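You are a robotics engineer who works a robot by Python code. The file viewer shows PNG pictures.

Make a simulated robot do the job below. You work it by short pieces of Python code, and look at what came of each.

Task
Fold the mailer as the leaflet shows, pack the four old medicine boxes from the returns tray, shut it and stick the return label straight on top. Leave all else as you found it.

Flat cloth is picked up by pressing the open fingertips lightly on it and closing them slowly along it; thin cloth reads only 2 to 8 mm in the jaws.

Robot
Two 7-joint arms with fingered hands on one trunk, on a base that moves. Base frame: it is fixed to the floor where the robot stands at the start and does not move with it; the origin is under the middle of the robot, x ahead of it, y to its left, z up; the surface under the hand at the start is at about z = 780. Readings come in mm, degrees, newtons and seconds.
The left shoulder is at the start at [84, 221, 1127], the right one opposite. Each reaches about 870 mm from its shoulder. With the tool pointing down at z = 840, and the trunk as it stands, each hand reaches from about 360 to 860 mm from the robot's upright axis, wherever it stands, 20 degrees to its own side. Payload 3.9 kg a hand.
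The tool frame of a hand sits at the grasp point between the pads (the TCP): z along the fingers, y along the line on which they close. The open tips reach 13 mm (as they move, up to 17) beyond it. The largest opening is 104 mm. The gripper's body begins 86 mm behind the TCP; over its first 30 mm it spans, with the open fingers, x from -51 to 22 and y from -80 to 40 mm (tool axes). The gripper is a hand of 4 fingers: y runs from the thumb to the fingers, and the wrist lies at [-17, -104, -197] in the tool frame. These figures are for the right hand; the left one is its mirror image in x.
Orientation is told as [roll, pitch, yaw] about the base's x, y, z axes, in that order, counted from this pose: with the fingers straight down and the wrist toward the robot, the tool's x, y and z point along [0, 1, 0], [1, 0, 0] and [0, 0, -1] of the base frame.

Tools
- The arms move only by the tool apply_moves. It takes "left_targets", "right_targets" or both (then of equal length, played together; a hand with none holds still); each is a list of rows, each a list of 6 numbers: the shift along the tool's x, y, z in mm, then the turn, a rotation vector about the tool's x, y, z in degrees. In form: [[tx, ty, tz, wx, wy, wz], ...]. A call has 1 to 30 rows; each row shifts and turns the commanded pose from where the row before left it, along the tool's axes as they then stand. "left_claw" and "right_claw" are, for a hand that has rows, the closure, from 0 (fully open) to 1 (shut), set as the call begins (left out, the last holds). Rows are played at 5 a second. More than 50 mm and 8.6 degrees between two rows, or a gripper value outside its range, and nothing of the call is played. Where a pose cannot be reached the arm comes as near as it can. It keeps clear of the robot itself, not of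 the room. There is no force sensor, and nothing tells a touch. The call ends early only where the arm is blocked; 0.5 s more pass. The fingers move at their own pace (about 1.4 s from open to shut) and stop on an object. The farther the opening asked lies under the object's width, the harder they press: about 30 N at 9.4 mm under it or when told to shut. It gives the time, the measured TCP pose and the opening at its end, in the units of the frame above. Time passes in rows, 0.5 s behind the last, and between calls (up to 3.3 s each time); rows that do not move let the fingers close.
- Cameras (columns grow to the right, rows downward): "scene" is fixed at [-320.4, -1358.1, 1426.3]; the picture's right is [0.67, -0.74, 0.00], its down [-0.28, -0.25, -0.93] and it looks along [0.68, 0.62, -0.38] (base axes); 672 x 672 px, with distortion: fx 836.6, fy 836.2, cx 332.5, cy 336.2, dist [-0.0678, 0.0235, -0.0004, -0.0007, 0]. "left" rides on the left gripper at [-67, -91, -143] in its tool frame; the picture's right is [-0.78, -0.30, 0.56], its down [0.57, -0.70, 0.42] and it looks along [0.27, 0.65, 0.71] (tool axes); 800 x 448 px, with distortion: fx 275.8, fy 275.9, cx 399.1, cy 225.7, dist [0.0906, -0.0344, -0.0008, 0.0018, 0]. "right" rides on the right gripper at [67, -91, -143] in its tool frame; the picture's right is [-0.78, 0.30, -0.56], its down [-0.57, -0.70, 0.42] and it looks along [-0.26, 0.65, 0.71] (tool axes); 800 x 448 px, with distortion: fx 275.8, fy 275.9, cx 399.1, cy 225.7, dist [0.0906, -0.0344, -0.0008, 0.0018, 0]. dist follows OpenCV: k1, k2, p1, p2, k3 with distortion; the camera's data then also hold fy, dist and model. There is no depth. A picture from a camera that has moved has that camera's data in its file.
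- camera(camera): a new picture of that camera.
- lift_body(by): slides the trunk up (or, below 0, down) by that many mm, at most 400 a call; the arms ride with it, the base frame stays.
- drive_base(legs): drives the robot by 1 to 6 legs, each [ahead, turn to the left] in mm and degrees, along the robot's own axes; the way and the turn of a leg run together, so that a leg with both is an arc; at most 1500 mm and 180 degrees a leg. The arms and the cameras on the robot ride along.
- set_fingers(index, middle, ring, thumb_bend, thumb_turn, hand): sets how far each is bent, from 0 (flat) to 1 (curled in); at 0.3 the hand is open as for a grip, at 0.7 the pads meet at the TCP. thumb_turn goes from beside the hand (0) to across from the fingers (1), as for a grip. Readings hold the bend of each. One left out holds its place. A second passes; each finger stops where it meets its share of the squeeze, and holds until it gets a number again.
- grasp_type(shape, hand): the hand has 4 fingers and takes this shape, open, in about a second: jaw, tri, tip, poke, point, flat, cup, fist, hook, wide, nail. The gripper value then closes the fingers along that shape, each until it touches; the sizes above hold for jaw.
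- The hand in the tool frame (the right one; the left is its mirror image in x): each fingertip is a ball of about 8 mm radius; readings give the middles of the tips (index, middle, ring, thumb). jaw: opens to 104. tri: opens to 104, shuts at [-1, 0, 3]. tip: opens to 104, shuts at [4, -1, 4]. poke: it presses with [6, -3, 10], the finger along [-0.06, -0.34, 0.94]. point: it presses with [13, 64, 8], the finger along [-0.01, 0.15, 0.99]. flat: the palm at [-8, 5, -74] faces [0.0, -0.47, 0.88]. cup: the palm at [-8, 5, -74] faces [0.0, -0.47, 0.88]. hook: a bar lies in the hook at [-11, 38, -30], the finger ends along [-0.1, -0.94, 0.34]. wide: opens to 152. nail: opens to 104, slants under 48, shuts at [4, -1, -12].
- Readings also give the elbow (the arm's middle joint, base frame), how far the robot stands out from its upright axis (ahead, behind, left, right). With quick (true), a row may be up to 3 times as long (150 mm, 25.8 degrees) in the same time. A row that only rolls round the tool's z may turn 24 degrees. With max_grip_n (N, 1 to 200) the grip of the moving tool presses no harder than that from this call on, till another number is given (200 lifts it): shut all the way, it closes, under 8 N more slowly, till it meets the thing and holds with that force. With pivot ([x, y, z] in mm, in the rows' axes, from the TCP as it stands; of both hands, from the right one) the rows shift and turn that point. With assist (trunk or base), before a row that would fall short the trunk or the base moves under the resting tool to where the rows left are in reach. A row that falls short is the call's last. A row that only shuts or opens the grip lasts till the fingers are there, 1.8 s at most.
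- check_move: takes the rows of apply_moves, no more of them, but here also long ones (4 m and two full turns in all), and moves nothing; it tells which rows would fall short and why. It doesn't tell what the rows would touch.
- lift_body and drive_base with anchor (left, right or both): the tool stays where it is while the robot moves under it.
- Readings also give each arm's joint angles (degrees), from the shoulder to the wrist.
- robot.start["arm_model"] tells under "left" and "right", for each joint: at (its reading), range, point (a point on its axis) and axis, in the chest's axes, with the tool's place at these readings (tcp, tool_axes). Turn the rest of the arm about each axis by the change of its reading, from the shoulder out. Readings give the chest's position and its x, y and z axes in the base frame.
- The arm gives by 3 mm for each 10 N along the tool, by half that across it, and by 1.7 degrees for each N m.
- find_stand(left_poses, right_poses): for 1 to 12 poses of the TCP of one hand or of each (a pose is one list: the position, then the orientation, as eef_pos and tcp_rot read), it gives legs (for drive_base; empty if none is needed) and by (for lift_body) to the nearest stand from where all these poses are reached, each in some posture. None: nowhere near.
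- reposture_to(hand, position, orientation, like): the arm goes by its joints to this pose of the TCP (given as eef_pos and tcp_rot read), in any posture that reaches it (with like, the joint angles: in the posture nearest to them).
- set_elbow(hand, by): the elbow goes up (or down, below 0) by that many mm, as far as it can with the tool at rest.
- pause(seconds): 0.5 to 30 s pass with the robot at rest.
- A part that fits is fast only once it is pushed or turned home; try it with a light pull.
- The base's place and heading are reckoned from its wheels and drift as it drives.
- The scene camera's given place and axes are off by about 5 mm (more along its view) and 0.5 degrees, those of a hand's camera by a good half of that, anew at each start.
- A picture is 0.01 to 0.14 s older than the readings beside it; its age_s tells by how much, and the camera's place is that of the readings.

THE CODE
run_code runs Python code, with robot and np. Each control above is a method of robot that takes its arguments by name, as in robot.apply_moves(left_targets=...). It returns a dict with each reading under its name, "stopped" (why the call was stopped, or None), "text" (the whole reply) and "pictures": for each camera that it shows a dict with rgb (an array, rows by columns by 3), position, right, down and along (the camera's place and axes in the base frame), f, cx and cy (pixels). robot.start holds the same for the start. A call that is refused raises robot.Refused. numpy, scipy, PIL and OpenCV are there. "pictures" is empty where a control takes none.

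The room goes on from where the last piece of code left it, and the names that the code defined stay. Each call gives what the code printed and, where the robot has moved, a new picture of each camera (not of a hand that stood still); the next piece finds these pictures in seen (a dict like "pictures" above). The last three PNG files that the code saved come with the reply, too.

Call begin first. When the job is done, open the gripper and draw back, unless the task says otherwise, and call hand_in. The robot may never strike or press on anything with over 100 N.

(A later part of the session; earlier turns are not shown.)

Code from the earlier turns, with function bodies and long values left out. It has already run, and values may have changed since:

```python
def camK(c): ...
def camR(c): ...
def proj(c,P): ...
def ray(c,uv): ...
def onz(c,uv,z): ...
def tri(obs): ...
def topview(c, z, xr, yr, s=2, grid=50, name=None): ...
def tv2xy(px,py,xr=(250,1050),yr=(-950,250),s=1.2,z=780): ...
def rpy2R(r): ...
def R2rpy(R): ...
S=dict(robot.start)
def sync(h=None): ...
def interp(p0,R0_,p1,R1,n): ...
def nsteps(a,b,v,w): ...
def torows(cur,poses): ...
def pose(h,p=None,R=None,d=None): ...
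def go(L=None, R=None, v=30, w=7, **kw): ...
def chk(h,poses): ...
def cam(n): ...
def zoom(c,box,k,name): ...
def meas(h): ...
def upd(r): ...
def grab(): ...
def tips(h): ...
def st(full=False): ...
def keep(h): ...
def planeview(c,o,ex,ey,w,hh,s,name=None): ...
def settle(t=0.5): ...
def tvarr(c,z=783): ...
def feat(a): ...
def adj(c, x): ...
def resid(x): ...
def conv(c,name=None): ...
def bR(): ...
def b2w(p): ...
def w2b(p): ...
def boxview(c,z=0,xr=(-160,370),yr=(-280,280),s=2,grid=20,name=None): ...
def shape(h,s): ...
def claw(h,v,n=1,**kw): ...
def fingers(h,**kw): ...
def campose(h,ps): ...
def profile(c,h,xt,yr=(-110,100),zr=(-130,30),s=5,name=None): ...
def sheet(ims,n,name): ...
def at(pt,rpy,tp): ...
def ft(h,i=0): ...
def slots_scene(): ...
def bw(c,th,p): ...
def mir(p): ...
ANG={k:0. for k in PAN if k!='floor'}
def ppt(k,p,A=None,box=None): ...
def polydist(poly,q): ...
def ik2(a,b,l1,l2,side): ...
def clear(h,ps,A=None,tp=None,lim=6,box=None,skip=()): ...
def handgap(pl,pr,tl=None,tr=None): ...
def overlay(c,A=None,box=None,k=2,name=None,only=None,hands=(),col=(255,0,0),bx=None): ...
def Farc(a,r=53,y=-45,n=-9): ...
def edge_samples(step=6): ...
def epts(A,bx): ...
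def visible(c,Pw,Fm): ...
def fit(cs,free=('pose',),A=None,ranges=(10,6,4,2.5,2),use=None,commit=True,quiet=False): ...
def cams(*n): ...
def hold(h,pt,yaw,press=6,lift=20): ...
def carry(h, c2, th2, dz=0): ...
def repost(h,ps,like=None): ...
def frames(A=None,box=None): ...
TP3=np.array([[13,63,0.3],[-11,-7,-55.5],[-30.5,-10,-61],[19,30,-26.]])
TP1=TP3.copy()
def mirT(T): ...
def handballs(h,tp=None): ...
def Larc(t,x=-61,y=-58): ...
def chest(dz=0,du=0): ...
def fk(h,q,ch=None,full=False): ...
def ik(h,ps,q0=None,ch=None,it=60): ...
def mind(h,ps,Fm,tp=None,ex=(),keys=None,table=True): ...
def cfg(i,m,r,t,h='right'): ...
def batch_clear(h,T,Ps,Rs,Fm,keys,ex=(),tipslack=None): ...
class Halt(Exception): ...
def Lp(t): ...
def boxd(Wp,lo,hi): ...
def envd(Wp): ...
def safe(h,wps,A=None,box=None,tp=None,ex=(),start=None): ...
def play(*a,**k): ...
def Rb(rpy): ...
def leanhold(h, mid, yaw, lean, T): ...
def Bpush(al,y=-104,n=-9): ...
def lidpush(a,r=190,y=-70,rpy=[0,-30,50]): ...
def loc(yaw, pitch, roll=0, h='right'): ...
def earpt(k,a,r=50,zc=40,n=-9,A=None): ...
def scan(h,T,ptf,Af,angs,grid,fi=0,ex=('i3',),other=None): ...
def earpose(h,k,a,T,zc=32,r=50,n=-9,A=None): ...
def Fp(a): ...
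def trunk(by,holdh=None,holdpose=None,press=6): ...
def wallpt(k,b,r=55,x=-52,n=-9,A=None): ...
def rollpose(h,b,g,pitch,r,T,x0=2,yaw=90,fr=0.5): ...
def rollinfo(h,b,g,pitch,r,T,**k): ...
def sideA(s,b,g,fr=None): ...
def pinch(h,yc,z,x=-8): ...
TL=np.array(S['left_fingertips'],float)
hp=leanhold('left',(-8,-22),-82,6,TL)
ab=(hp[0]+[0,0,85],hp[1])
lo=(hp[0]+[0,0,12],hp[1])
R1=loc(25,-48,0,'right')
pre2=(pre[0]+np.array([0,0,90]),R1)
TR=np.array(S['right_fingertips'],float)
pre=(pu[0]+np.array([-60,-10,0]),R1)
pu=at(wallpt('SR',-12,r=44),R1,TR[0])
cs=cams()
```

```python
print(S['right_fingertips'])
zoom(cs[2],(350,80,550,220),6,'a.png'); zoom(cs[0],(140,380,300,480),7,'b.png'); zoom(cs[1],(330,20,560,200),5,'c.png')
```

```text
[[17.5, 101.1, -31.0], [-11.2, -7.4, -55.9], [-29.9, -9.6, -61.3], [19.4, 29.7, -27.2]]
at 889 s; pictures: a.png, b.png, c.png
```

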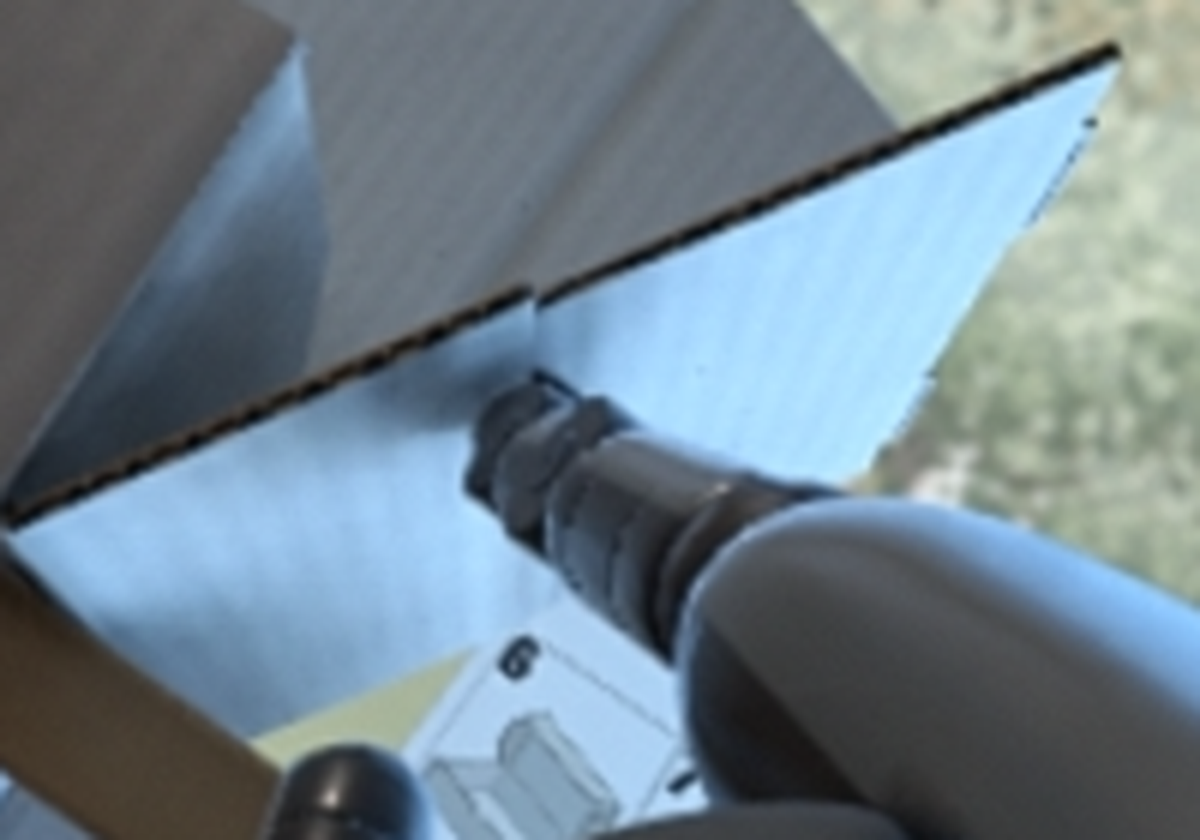

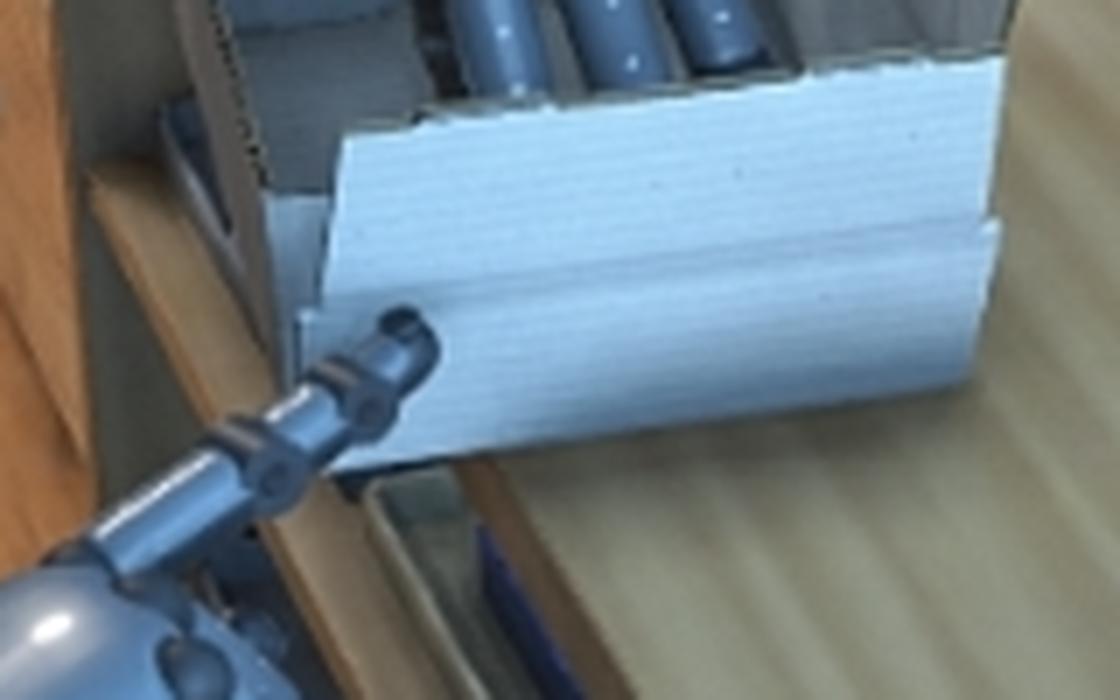

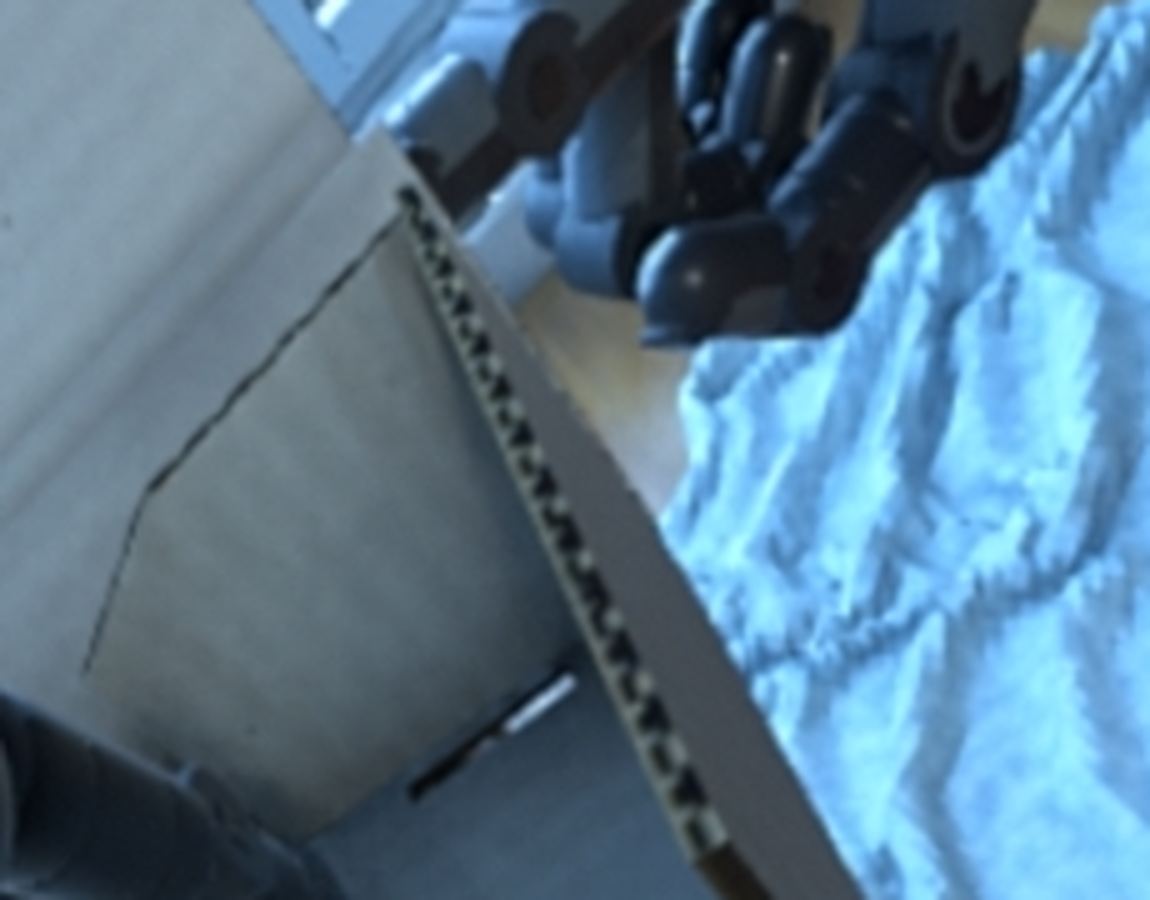

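```python
nrm=bR()@np.array([0,-np.sin(np.radians(55)),-np.cos(np.radians(55))])
go(R=pose('right',d=nrm*10+bR()@np.array([-8,-3,0])),v=4); settle(0.5)
cs=cams(); a,b=fit(cs,('pose','F','SR'),A={**ANG,'SR':55}); st(); print(S['right_fingertips'][0])
TRc=np.array(S['right_fingertips'],float)
w1=pose('right',d=[-45,-25,0]); w2=pose('right',d=[-45,-80,60]); w3=(b2w([-10,-275,90]),loc(85,-48,0,'right'))
print(safe('right',[w1,w2,w3],tp=TRc)); print(chk('right',[w1,w2,w3]))
```

```text
fit [ 581.8 -145.   781.5] -5.84 {'F': np.float64(89.1), 'SR': np.float64(58.5)} n 541 {'F': 84, 'SR': 52} med 0.49
left [ 576.6 -169.5  792.3] [  6.2  -1.2 -88.3] err [-1.4 -1.6  4.6] [-0.1 -0.4 -0.2] w 91.1 jaw [0.31, 0.3, 0.3, 0.4, 0.98]
right [ 466.2 -333.9  726.8] [ -0.1 -48.   19.2] err [ 0.3 -0.1 -0.7] [-0.1 -0.   0.3] w 52.3 fingers [0.0, 1.0, 1.0, 0.99, 0.87]
t 893.8 base [16.0, -131.4, -23.0] chest [  68.5 -113.7 1163. ] stopped None
[16.7, 97.4, -24.9]
((18.3, 'SR', 'i3', 0), (325.9, 'leaf', 'r1', 2))
every row is in reach
right fingertips at the last pose, as now bent (base frame): [[340.0, -555.0, 959.0], [310.0, -647.0, 903.0], [322.0, -663.0, 904.0], [312.0, -592.0, 911.0]]
at 897 s; pictures: scene, right
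```

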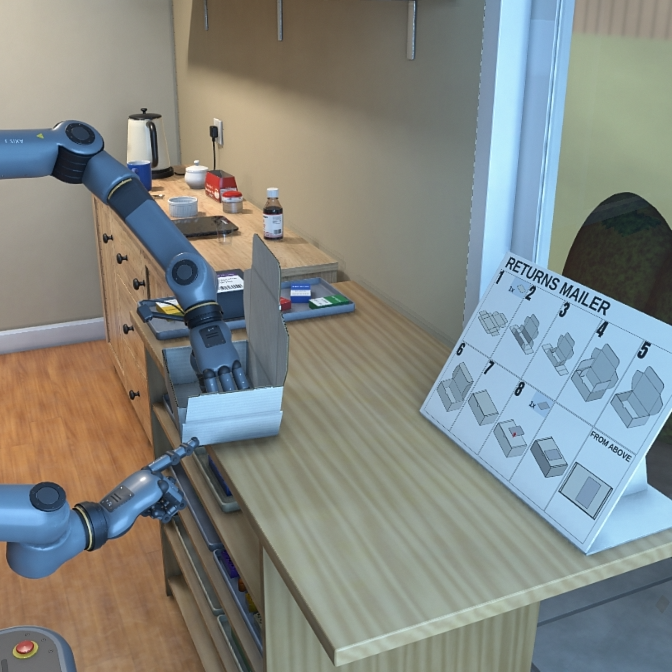

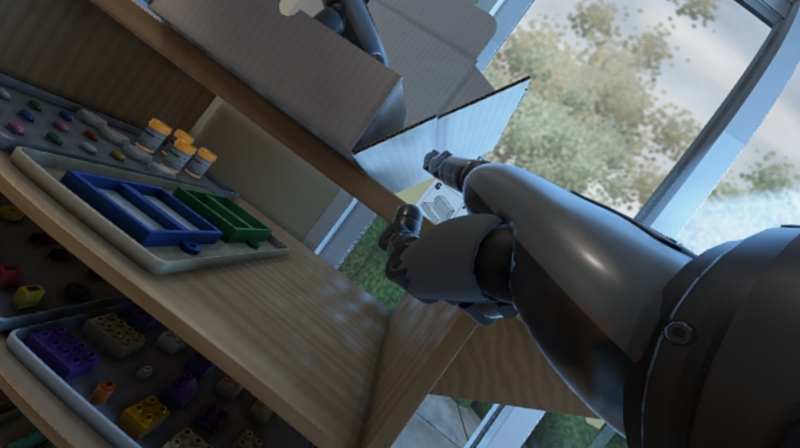

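```python
go(R=[w1,w2],v=25); go(R=w3,v=25,w=6)
shape('right','jaw'); claw('right',0.6,n=5); settle(0.5)
TR=np.array(S['right_fingertips'],float); print(TR)
go(L=(hp[0]+[0,0,12],hp[1]),v=6); claw('left',0.4,n=4); settle(0.5)
TL=np.array(S['left_fingertips'],float); print(TL)
hp=leanhold('left',(-12,40),-84,6,TL)
print([w2b(hp[0]+hp[1]@TL[i]).round(0).tolist() for i in range(4)], safe('left',[(hp[0]+[0,0,12],hp[1])],tp=TL), clear('left',hp,tp=TL,lim=15))
go(L=(hp[0]+[0,0,12],hp[1]),v=15); go(L=(hp[0]+[0,0,-6],hp[1]),v=5); settle(0.5)
cs=cams(); fit(cs,('pose','F','SR','lid')); st(True)
PLAN=[(58,0,-48,45),(72,0,-48,45),(90,0,-48,45),(90,25,-45,45),(90,45,-40,42),(90,60,-35,40),(90,80,-30,37),(90,105,-20,36),(90,120,-10,38),(90,135,-3,43),(90,147,0,50)]
PS=[rollinfo('right',*p,TR) for p in PLAN]
print([handgap(hp,p,TL,TR) for p in PS[6:]]); print(chk('right',PS))
```

```text
[[  8.9  27.5   5. ]
 [-11.   28.8   4.1]
 [-32.1  29.3  -0.1]
 [  0.3 -29.6   1.6]]
[[ -9.5  38.2   5.5]
 [ 10.1  39.1   3.4]
 [ 33.   39.1  -0.2]
 [  0.  -38.7   3.2]]
[[-13.0, 1.0, 9.0], [7.0, 3.0, 13.0], [29.0, 5.0, 19.0], [-11.0, 79.0, 10.0]] ((10.8, 'floor', 'i3', 0), (202.4, 'disp', 'wrist', 0)) {'floor': ('i3', 1.0), 'eFL': ('t2', 13.6), 'table': ('i3', 2.5)}
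fit [ 582.5 -146.   781.5] -6.2 {'F': np.float64(88.8), 'SR': np.float64(58.8), 'lid': np.float64(-1.5)} n 558 {'F': 109, 'SR': 28, 'lid': 7} med 0.56
left [ 576.8 -104.8  795.6] [  6.   -1.5 -89.7] err [-1.4 -0.7  5.8] [ 0.2 -0.3  0.1] w 59.9 jaw [0.46, 0.46, 0.46, 0.49, 1.0]
   joints [78.3, 49.6, -106.0, 88.6, -43.4, 25.2, 104.2] elbow [ 405.   253.5 1158.5] 
   tips [[567.9, -144.3, 791.2], [587.4, -143.9, 794.3], [609.8, -143.6, 800.3], [576.3, -65.2, 792.2]]
right [ 541.2 -417.5  870.9] [ -0.1 -48.2  79.1] err [-2.6  0.1 -0.6] [ 0.2 -0.1 -0.1] w 40.0 jaw [0.54, 0.54, 0.54, 0.55, 1.0]
   joints [0.8, 55.4, 3.3, 84.7, 140.3, -84.1, -89.0] elbow [ 178.7 -574.8  998.2] 
   tips [[536.6, -394.1, 888.1], [556.2, -397.7, 889.6], [576.4, -404.5, 892.8], [537.4, -435.6, 847.8]]
t 917.3 base [16.0, -131.4, -23.0] chest [  68.5 -113.8 1161.6] stopped None
58 0 -48 45 m2 (40.4, 'PR', 'i3') thumbI 69.4 mid [   2. -198.   90.] th [  -9. -239.   49.]
72 0 -48 45 m2 (38.1, 'PR', 'i3') thumbI 59.7 mid [   2. -169.  109.] th [  -9. -210.   67.]
90 0 -48 45 m2 (36.4, 'PR', 'i3') thumbI 44.3 mid [   2. -128.  120.] th [  -9. -169.   78.]
90 25 -45 45 i3 (22.8, 'PR', 't3') thumbI 24.0 mid [   2. -102.  119.] th [  -9. -145.   80.]
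90 45 -40 42 i3 (10.6, 'PR', 't3') thumbI 14.6 mid [  2. -88. 110.] th [  -9. -134.   74.]
90 60 -35 40 i3 (4.7, 'PR', 't3') thumbI 11.0 mid [  2. -80. 100.] th [  -9. -129.   69.]
90 80 -30 37 i3 (1.4, 'SR', 't3') thumbI 11.4 mid [  2. -74.  86.] th [  -9. -126.   59.]
90 105 -20 36 i3 (2.5, 'SR', 't3') thumbI 16.2 mid [  2. -71.  69.] th [  -9. -127.   51.]
90 120 -10 38 i3 (4.1, 'SR', 't3') thumbI 17.9 mid [  2. -70.  58.] th [  -9. -128.   50.]
90 135 -3 43 i3 (4.9, 'SR', 't3') thumbI 20.6 mid [  2. -71.  45.] th [  -9. -129.   45.]
90 147 0 50 i3 (6.6, 'SR', 't3') thumbI 19.6 mid [  2. -73.  32.] th [  -9. -131.   34.]
[(50.4, 'm1', 'm3'), (36.6, 'm1', 'm2'), (28.5, 'm1', 'm2'), (22.4, 'm1', 'm2'), (16.9, 'm1', 'm1')]
every row is in reach
right fingertips at the last pose, as now bent (base frame): [[421.0, -425.0, 812.0], [439.0, -434.0, 812.0], [457.0, -445.0, 816.0], [399.0, -479.0, 813.0]]
at 917 s; pictures: scene, right, left
```

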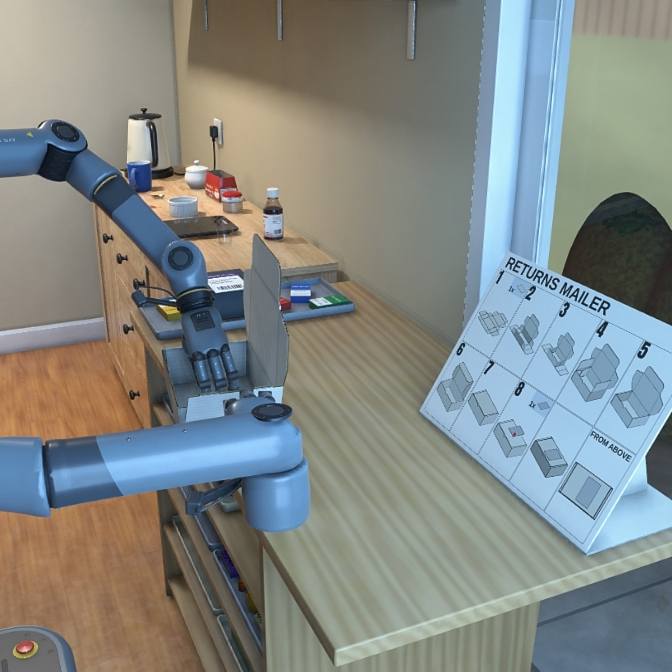

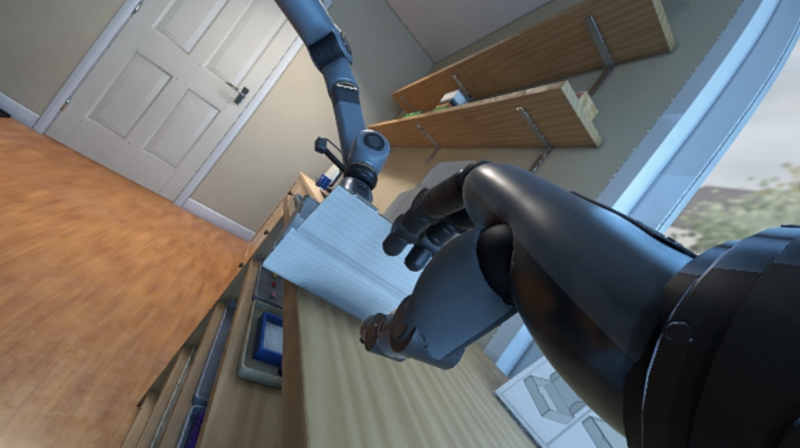

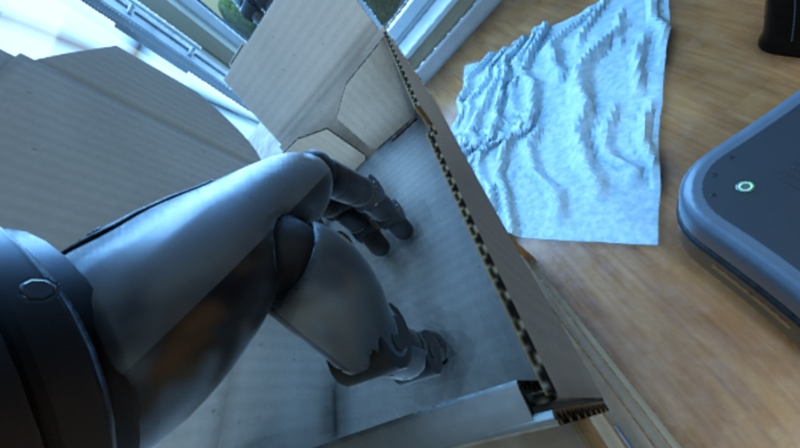

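```python
PLAN[5]=(90,60,-35,38); PLAN[6]=(90,80,-30,35); PLAN[7]=(90,105,-20,35)
PS=[rollpose('right',*p,TR)[0] for p in PLAN]
pre=(PS[0][0]+bR()@np.array([0,-12,-6]),PS[0][1])
print(safe('right',[pre],tp=TR))
go(R=pre,v=15); go(R=PS[:5],v=7,w=4); settle(0.5); st()
c1=cam('left'); zoom(c1,(150,0,500,250),4,'a.png')
go(R=PS[5:8],v=6,w=3); settle(0.5); st()
cs=cams(); A=sideA('R',89,100); a,b=fit(cs,('pose','F','SR','PR','IR'),A=A,commit=False)
zoom(cs[1],(150,0,500,250),4,'b.png')
```

```text
((15.4, 'IR', 'm2', 0), (307.4, 'leaf', 'r3', 0))
left [ 577.  -104.2  796.2] [  5.9  -1.2 -89.7] err [-1.2 -0.1  6.4] [ 0.5 -0.2  0.1] w 63.8 jaw [0.46, 0.46, 0.46, 0.44, 1.0]
right [ 561.6 -256.6  875.1] [  0.1 -40.1  84. ] err [ 0.2  0.1 -0.7] [0.1 0.1 0.3] w 41.3 jaw [0.54, 0.54, 0.54, 0.55, 1.0]
t 923.8 base [16.0, -131.4, -23.0] chest [  67.5 -115.  1163.3] stopped None
left [ 578.3 -103.4  796.5] [  5.9  -1.2 -89.7] err [0.1 0.7 6.7] [ 0.5 -0.2  0.1] w 61.6 jaw [0.46, 0.46, 0.46, 0.46, 0.99]
right [ 562.  -245.4  845.2] [ -0.2 -20.1  83.9] err [-0.7 -0.5  0.6] [ 0.1 -0.2  0. ] w 40.8 jaw [0.54, 0.55, 0.54, 0.55, 1.0]
t 926.5 base [16.0, -131.4, -23.0] chest [  67.6 -114.3 1162.1] stopped None
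fit [ 583.2 -145.6  781.5] -5.97 {'F': np.float64(88.2), 'SR': np.float64(91.7), 'PR': np.float64(101.7), 'IR': np.float64(1.0)} n 452 {'F': 73, 'SR': 39, 'PR': 0, 'IR': 46} med 0.57
at 927 s; pictures: scene, right, a.png, b.png
```

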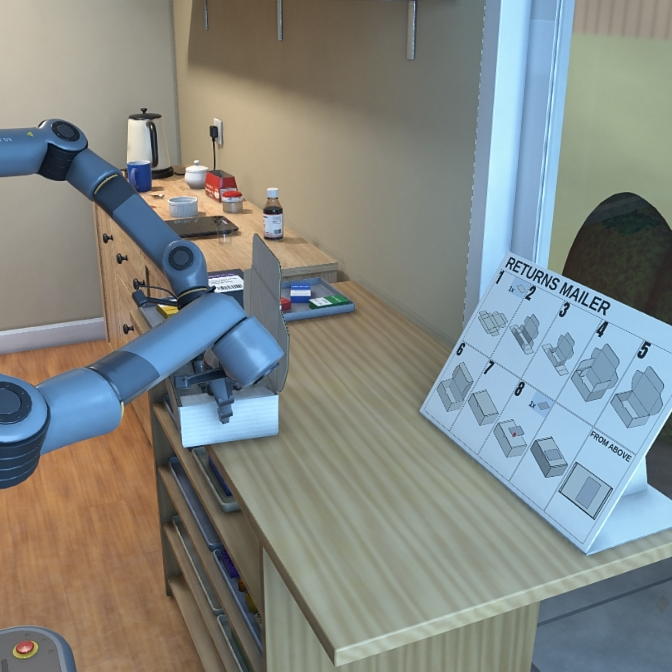

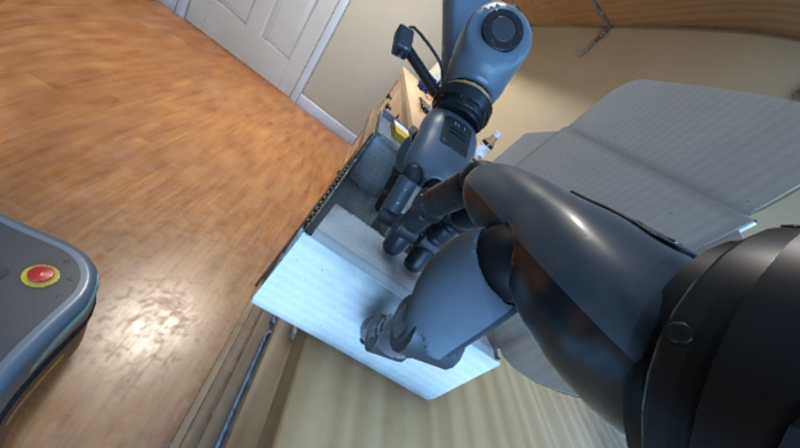

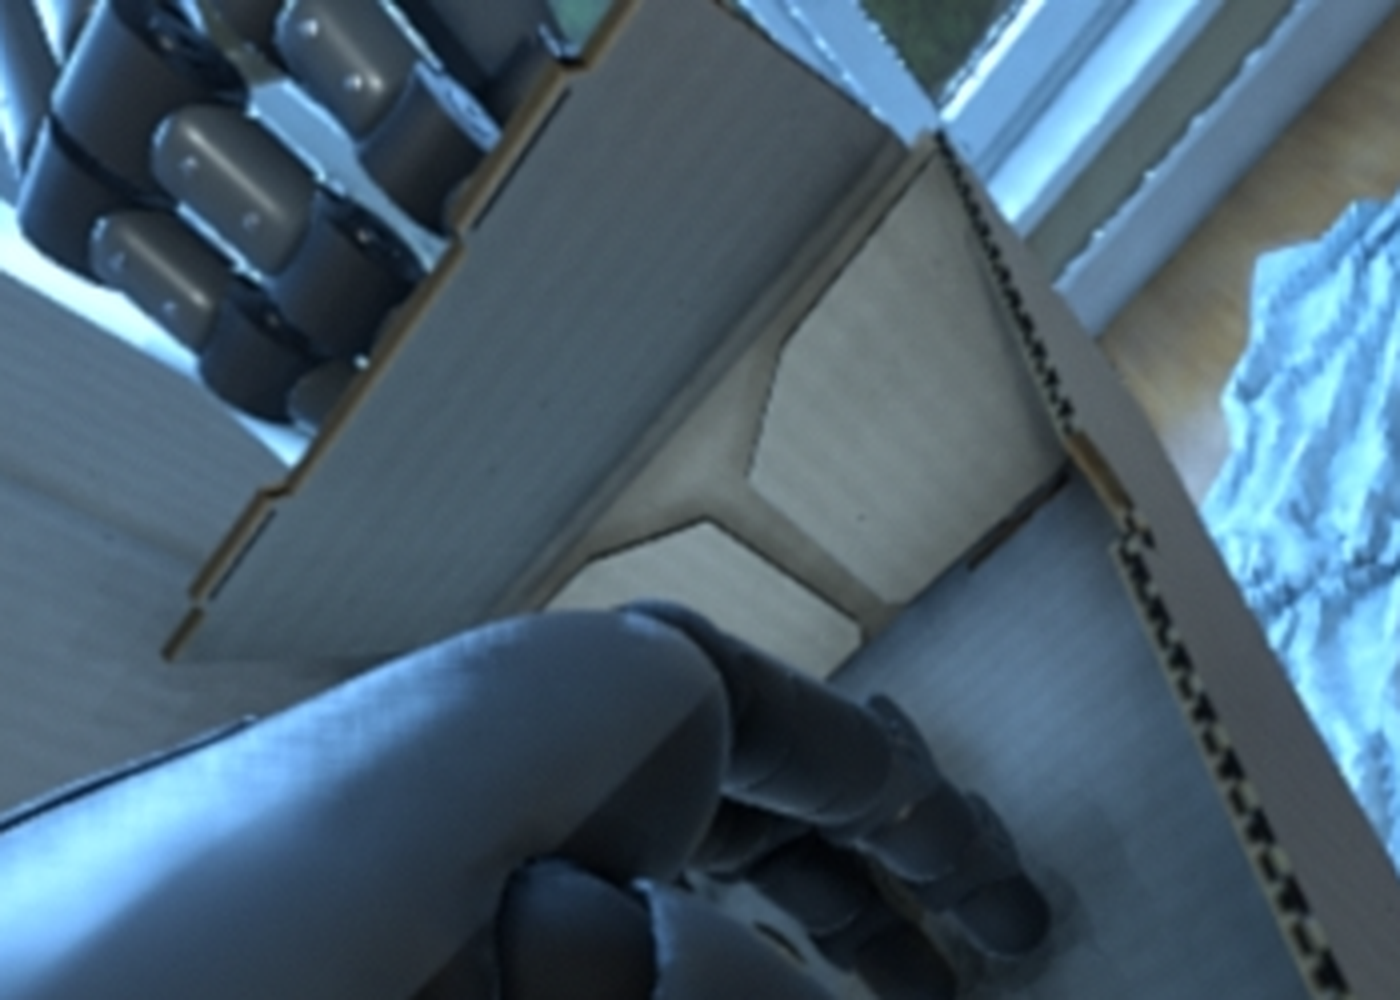

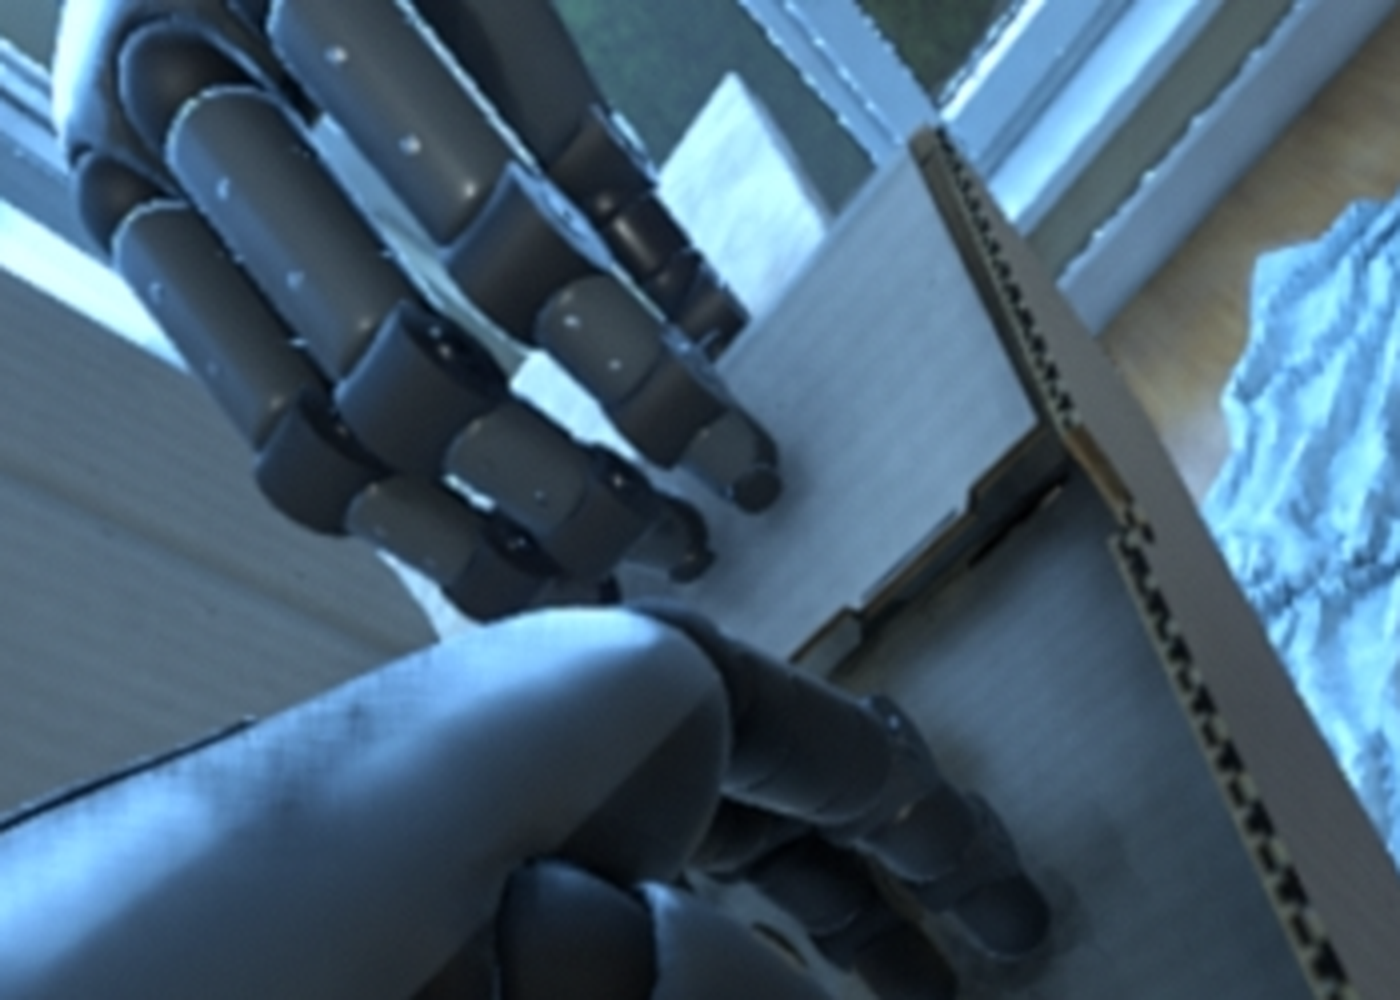

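```python
go(R=PS[8:],v=5,w=3); settle(0.5)
go(R=pinch('right',101,30),v=4,right_claw=0.7,max_grip_n=200); settle(0.5)
print(w2b(tips('right')).round(1).tolist())
go(R=pinch('right',106,29),v=3,right_claw=0.8); settle(0.8)
print(w2b(tips('right')).round(1).tolist()); c1=cam('left')
go(R=pinch('right',109,31),v=2,right_claw=0.9); settle(0.8)
print(w2b(tips('right')).round(1).tolist())
go(R=pinch('right',111,34),v=2,right_claw=1.0); settle(2); st()
print(w2b(tips('right')).round(1).tolist())
cs=cams()
zoom(c1,(230,0,480,220),5,'a.png'); zoom(cs[1],(230,0,480,220),5,'b.png')
```

```text
[[-16.3, -78.8, 24.7], [3.8, -80.2, 25.3], [23.6, -80.4, 27.6], [-7.4, -121.8, 24.8]]
[[-15.3, -85.7, 24.2], [5.0, -84.7, 24.8], [24.6, -85.8, 28.2], [-6.4, -121.6, 25.3]]
[[-15.0, -96.2, 26.2], [3.9, -95.6, 25.2], [23.9, -93.8, 29.1], [-7.1, -119.2, 27.9]]
left [ 578.5 -104.8  796.9] [  6.   -1.5 -89.8] err [ 0.3 -0.6  7.1] [ 0.2 -0.3 -0. ] w 59.2 jaw [0.48, 0.47, 0.46, 0.48, 1.0]
right [ 563.6 -255.   812.7] [-0.1  0.1 84.1] err [ 1.   0.5 -2.8] [-0.1 -0.1  0.3] w 8.6 jaw [0.68, 0.68, 0.67, 0.68, 1.0]
t 937.6 base [16.0, -131.4, -23.0] chest [  68.  -114.3 1162. ] stopped None
[[-14.9, -99.7, 28.1], [4.0, -98.3, 28.2], [23.9, -97.8, 30.5], [-7.6, -117.9, 30.8]]
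at 938 s; pictures: scene, right, a.png, b.png
```

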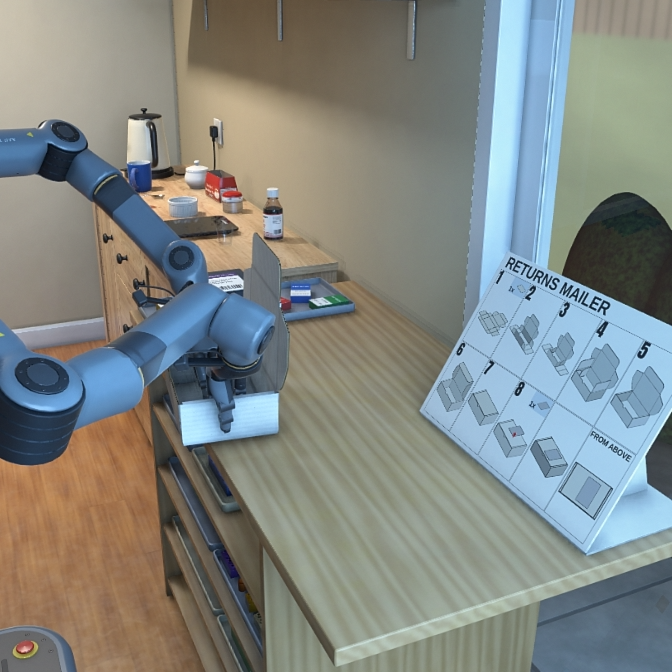

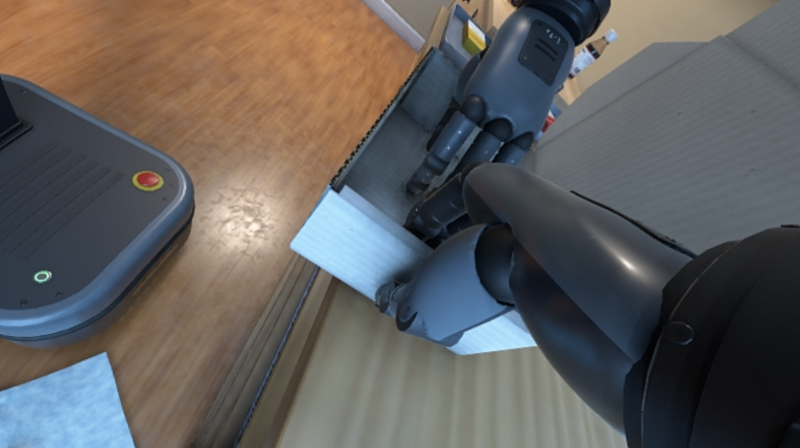

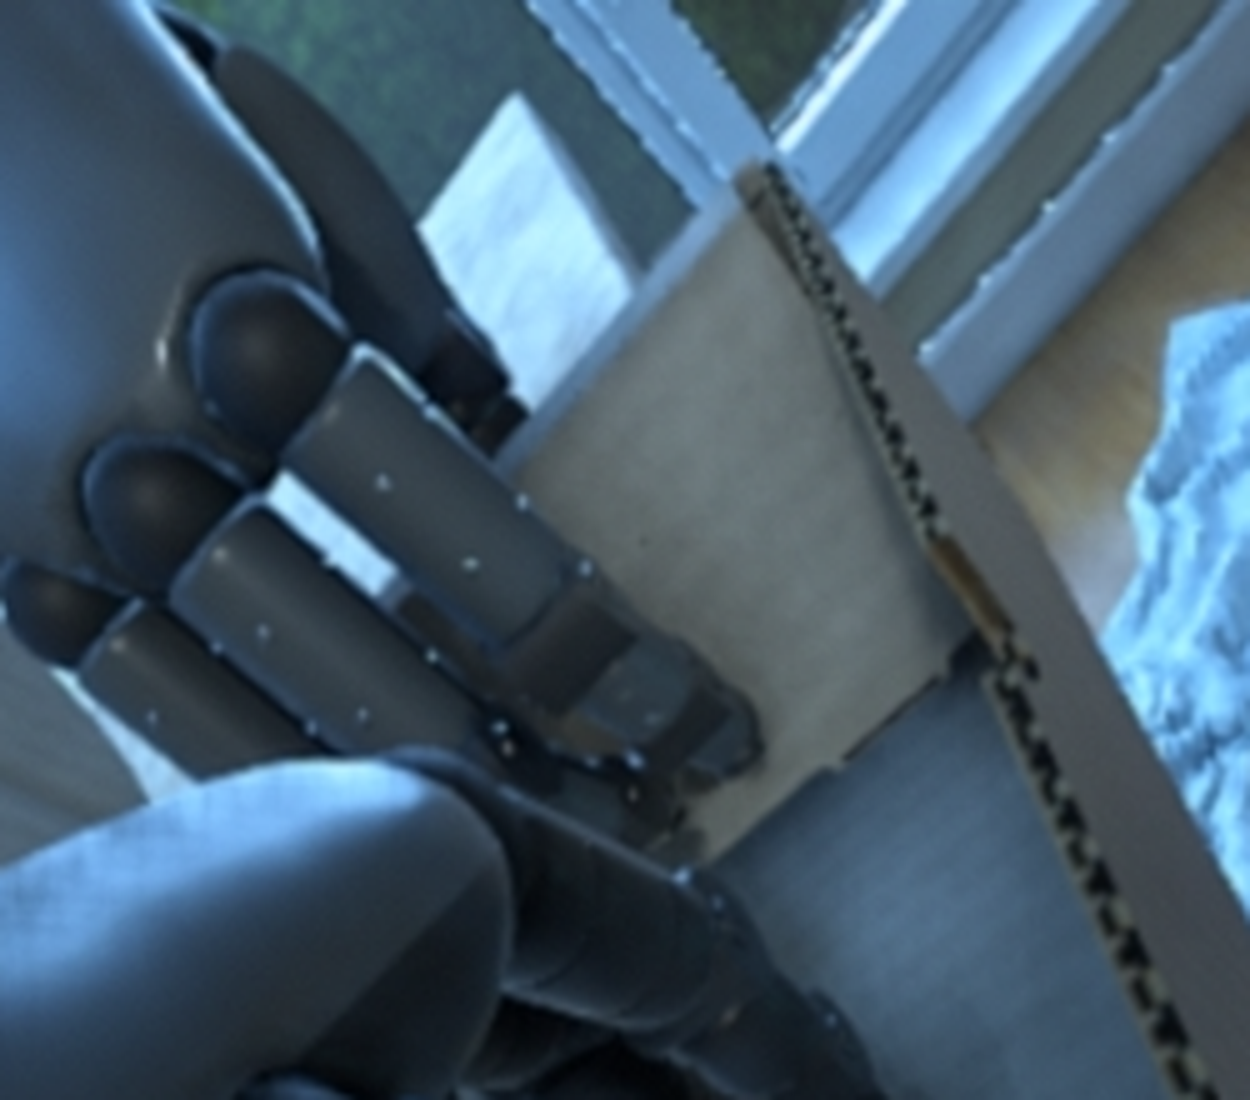

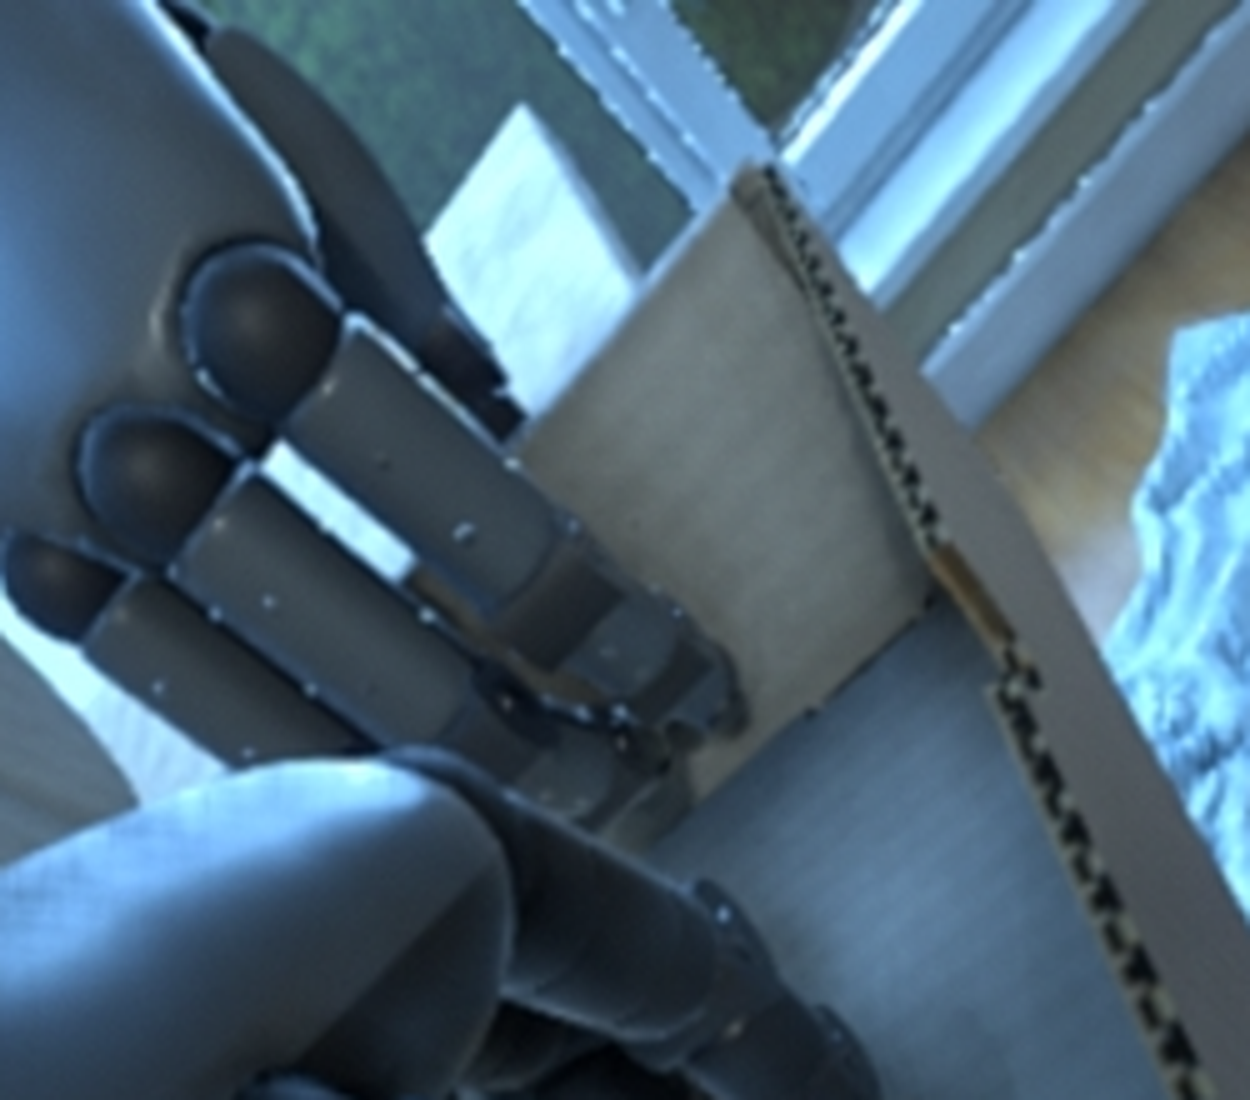

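```python
go(R=pinch('right',111,31),v=2); settle(3)
claw('right',0.7,n=4); settle(0.8)
go(R=pinch('right',111,110),v=15); settle(0.5); st()
ANG.update(SR=88.,PR=90.,IR=91.)
cs=cams(); fit(cs,('pose','F','lid','SR','SL'))
zoom(cs[1],(230,0,480,220),5,'b.png'); zoom(cs[0],(140,220,330,470),4,'a.png')
```

```text
left [ 577.3 -103.9  795.4] [  5.8  -1.4 -89.8] err [-0.9  0.2  5.6] [ 0.3 -0.1 -0. ] w 61.2 jaw [0.46, 0.46, 0.46, 0.48, 1.0]
right [ 561.9 -255.5  892. ] [-0.1  0.1 84. ] err [-0.7 -0.   0.5] [-0.1 -0.1  0.2] w 31.8 jaw [0.58, 0.59, 0.58, 0.58, 1.0]
t 947.8 base [16.0, -131.4, -23.0] chest [  67.6 -115.3 1162.6] stopped None
fit [ 582.6 -146.2  781.5] -6.11 {'F': np.float64(87.4), 'lid': np.float64(-1.4), 'SR': np.float64(92.0), 'SL': np.float64(84.9)} n 425 {'F': 103, 'lid': 4, 'SR': 50, 'SL': 19} med 0.47
at 948 s; pictures: scene, right, b.png, a.png
```

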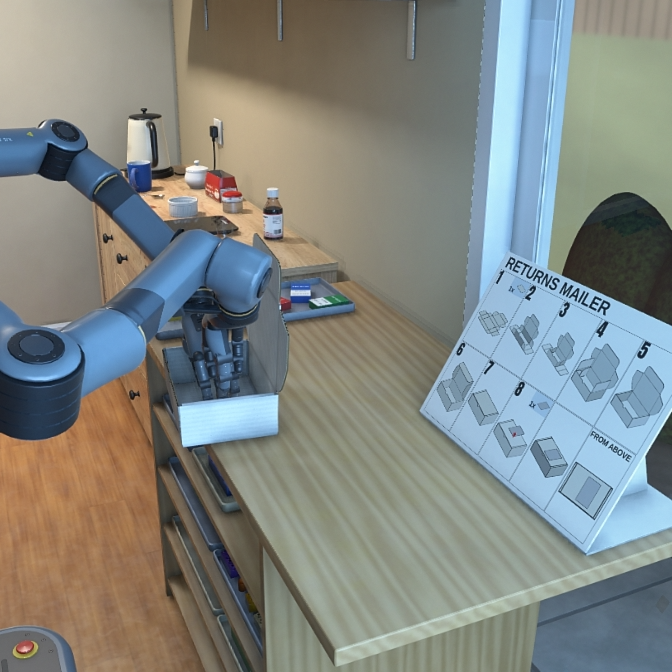

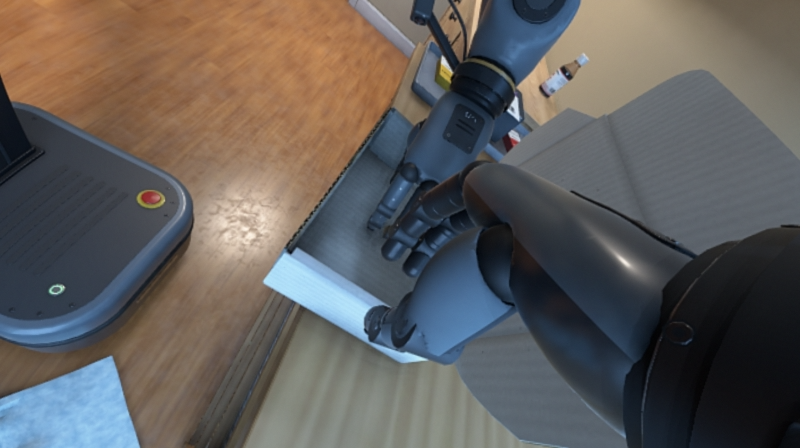

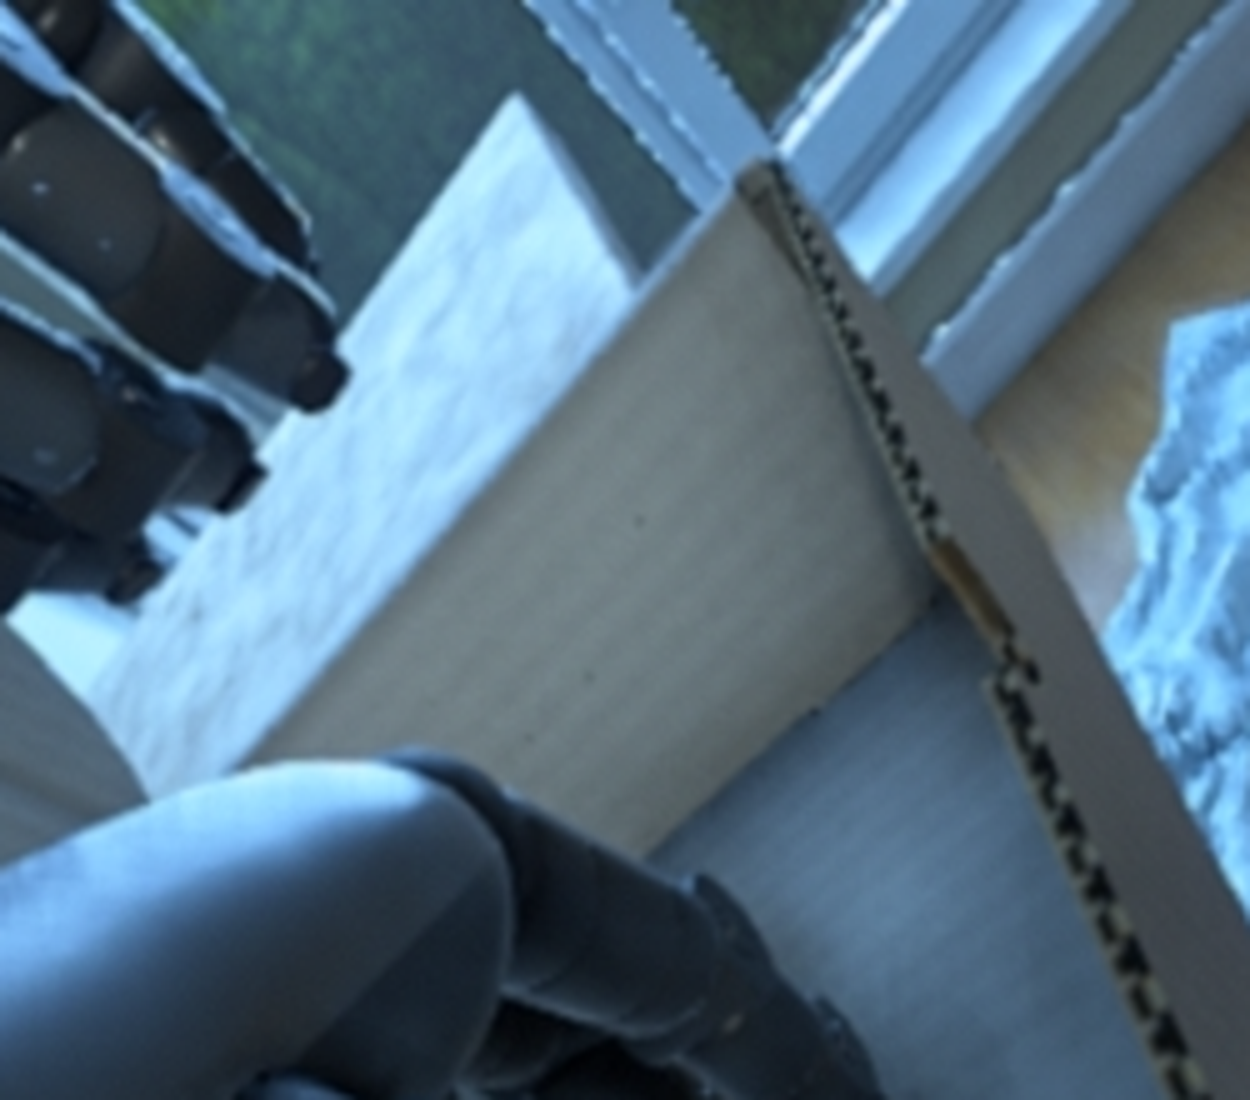

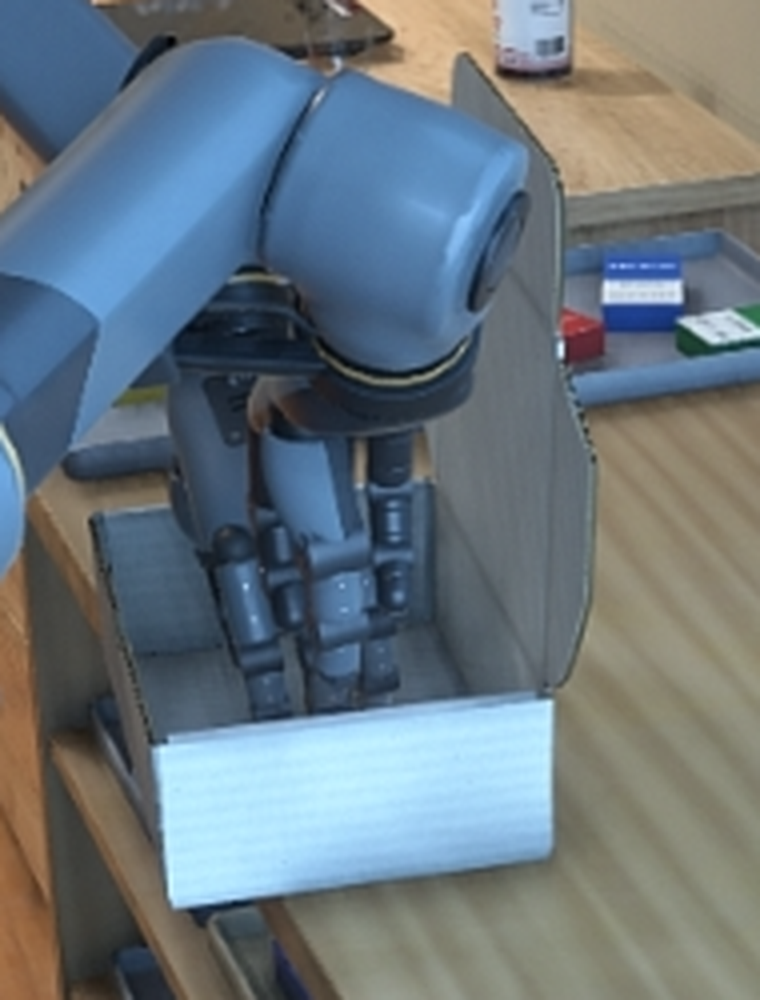

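```python
ANG.update(SR=89.,SL=88.,F=88.)
def dustpt(s,d,r=40,sx=55,n=-9,A=None):
    sg=1 if s=='L' else -1
    return ppt('D'+s,[142+sx,sg*(105+r),n],{**(A or ANG),'D'+s:d})
res=[]
for yaw in [45,60,75,90,105]:
  for pitch in [0,-15,-30]:
    for roll in [-30,0,30]:
      Rr=loc(yaw,pitch,roll,'right'); out=[]
      for d in [0,25,50,90,110,135]:
        ps=at(dustpt('R',d),Rr,TP3[0]); out.append(mind('right',ps,frames({**ANG,'DR':d}),TP3,ex=('i3',))[0])
      res.append((min(out),yaw,pitch,roll,out))
for r in sorted(res,reverse=True)[:14]: print(r)
print([w2b(dustpt('R',d)).round(0).tolist() for d in (0,45,90,135)])
```

```text
(2.8, 75, -15, 30, [2.8, 6.2, 8.2, 7.9, 6.1, 2.8])
(2.5, 75, -30, 30, [2.5, 6.6, 9.4, 9.7, 8.0, 4.3])
(1.8, 105, -30, 0, [1.8, 5.6, 8.3, 8.9, 7.4, 4.2])
(1.6, 90, -30, 30, [5.1, 8.4, 10.1, 8.5, 5.9, 1.6])
(1.6, 60, 0, 30, [1.6, 4.5, 6.4, 6.6, 5.3, 2.7])
(1.1, 105, -15, 0, [1.1, 4.0, 6.1, 6.6, 5.5, 3.1])
(0.7, 75, 0, 30, [3.4, 5.7, 6.8, 5.6, 3.8, 0.7])
(0.5, 60, -15, 30, [0.5, 4.3, 7.3, 8.7, 7.7, 5.0])
(0.3, 90, -15, 30, [5.0, 7.5, 8.5, 6.5, 4.1, 0.3])
(-0.5, 60, -30, 30, [-0.5, 4.3, 8.0, 10.3, 9.5, 6.8])
(-0.7, 45, 0, 30, [-0.7, 2.9, 5.5, 7.1, 6.5, 4.5])
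(-1.3, 90, -30, 0, [-1.3, 3.5, 7.0, 9.3, 8.7, 6.4])
(-2.0, 90, -15, 0, [-2.0, 2.4, 5.1, 7.0, 6.6, 4.8])
(-2.9, 90, 0, 0, [-2.9, 1.1, 2.8, 4.1, 3.9, 2.9])
[[89.0, -145.0, 121.0], [58.0, -140.0, 123.0], [40.0, -114.0, 124.0], [45.0, -83.0, 123.0]]
at 948 s; pictures: none, as the robot has not moved
```

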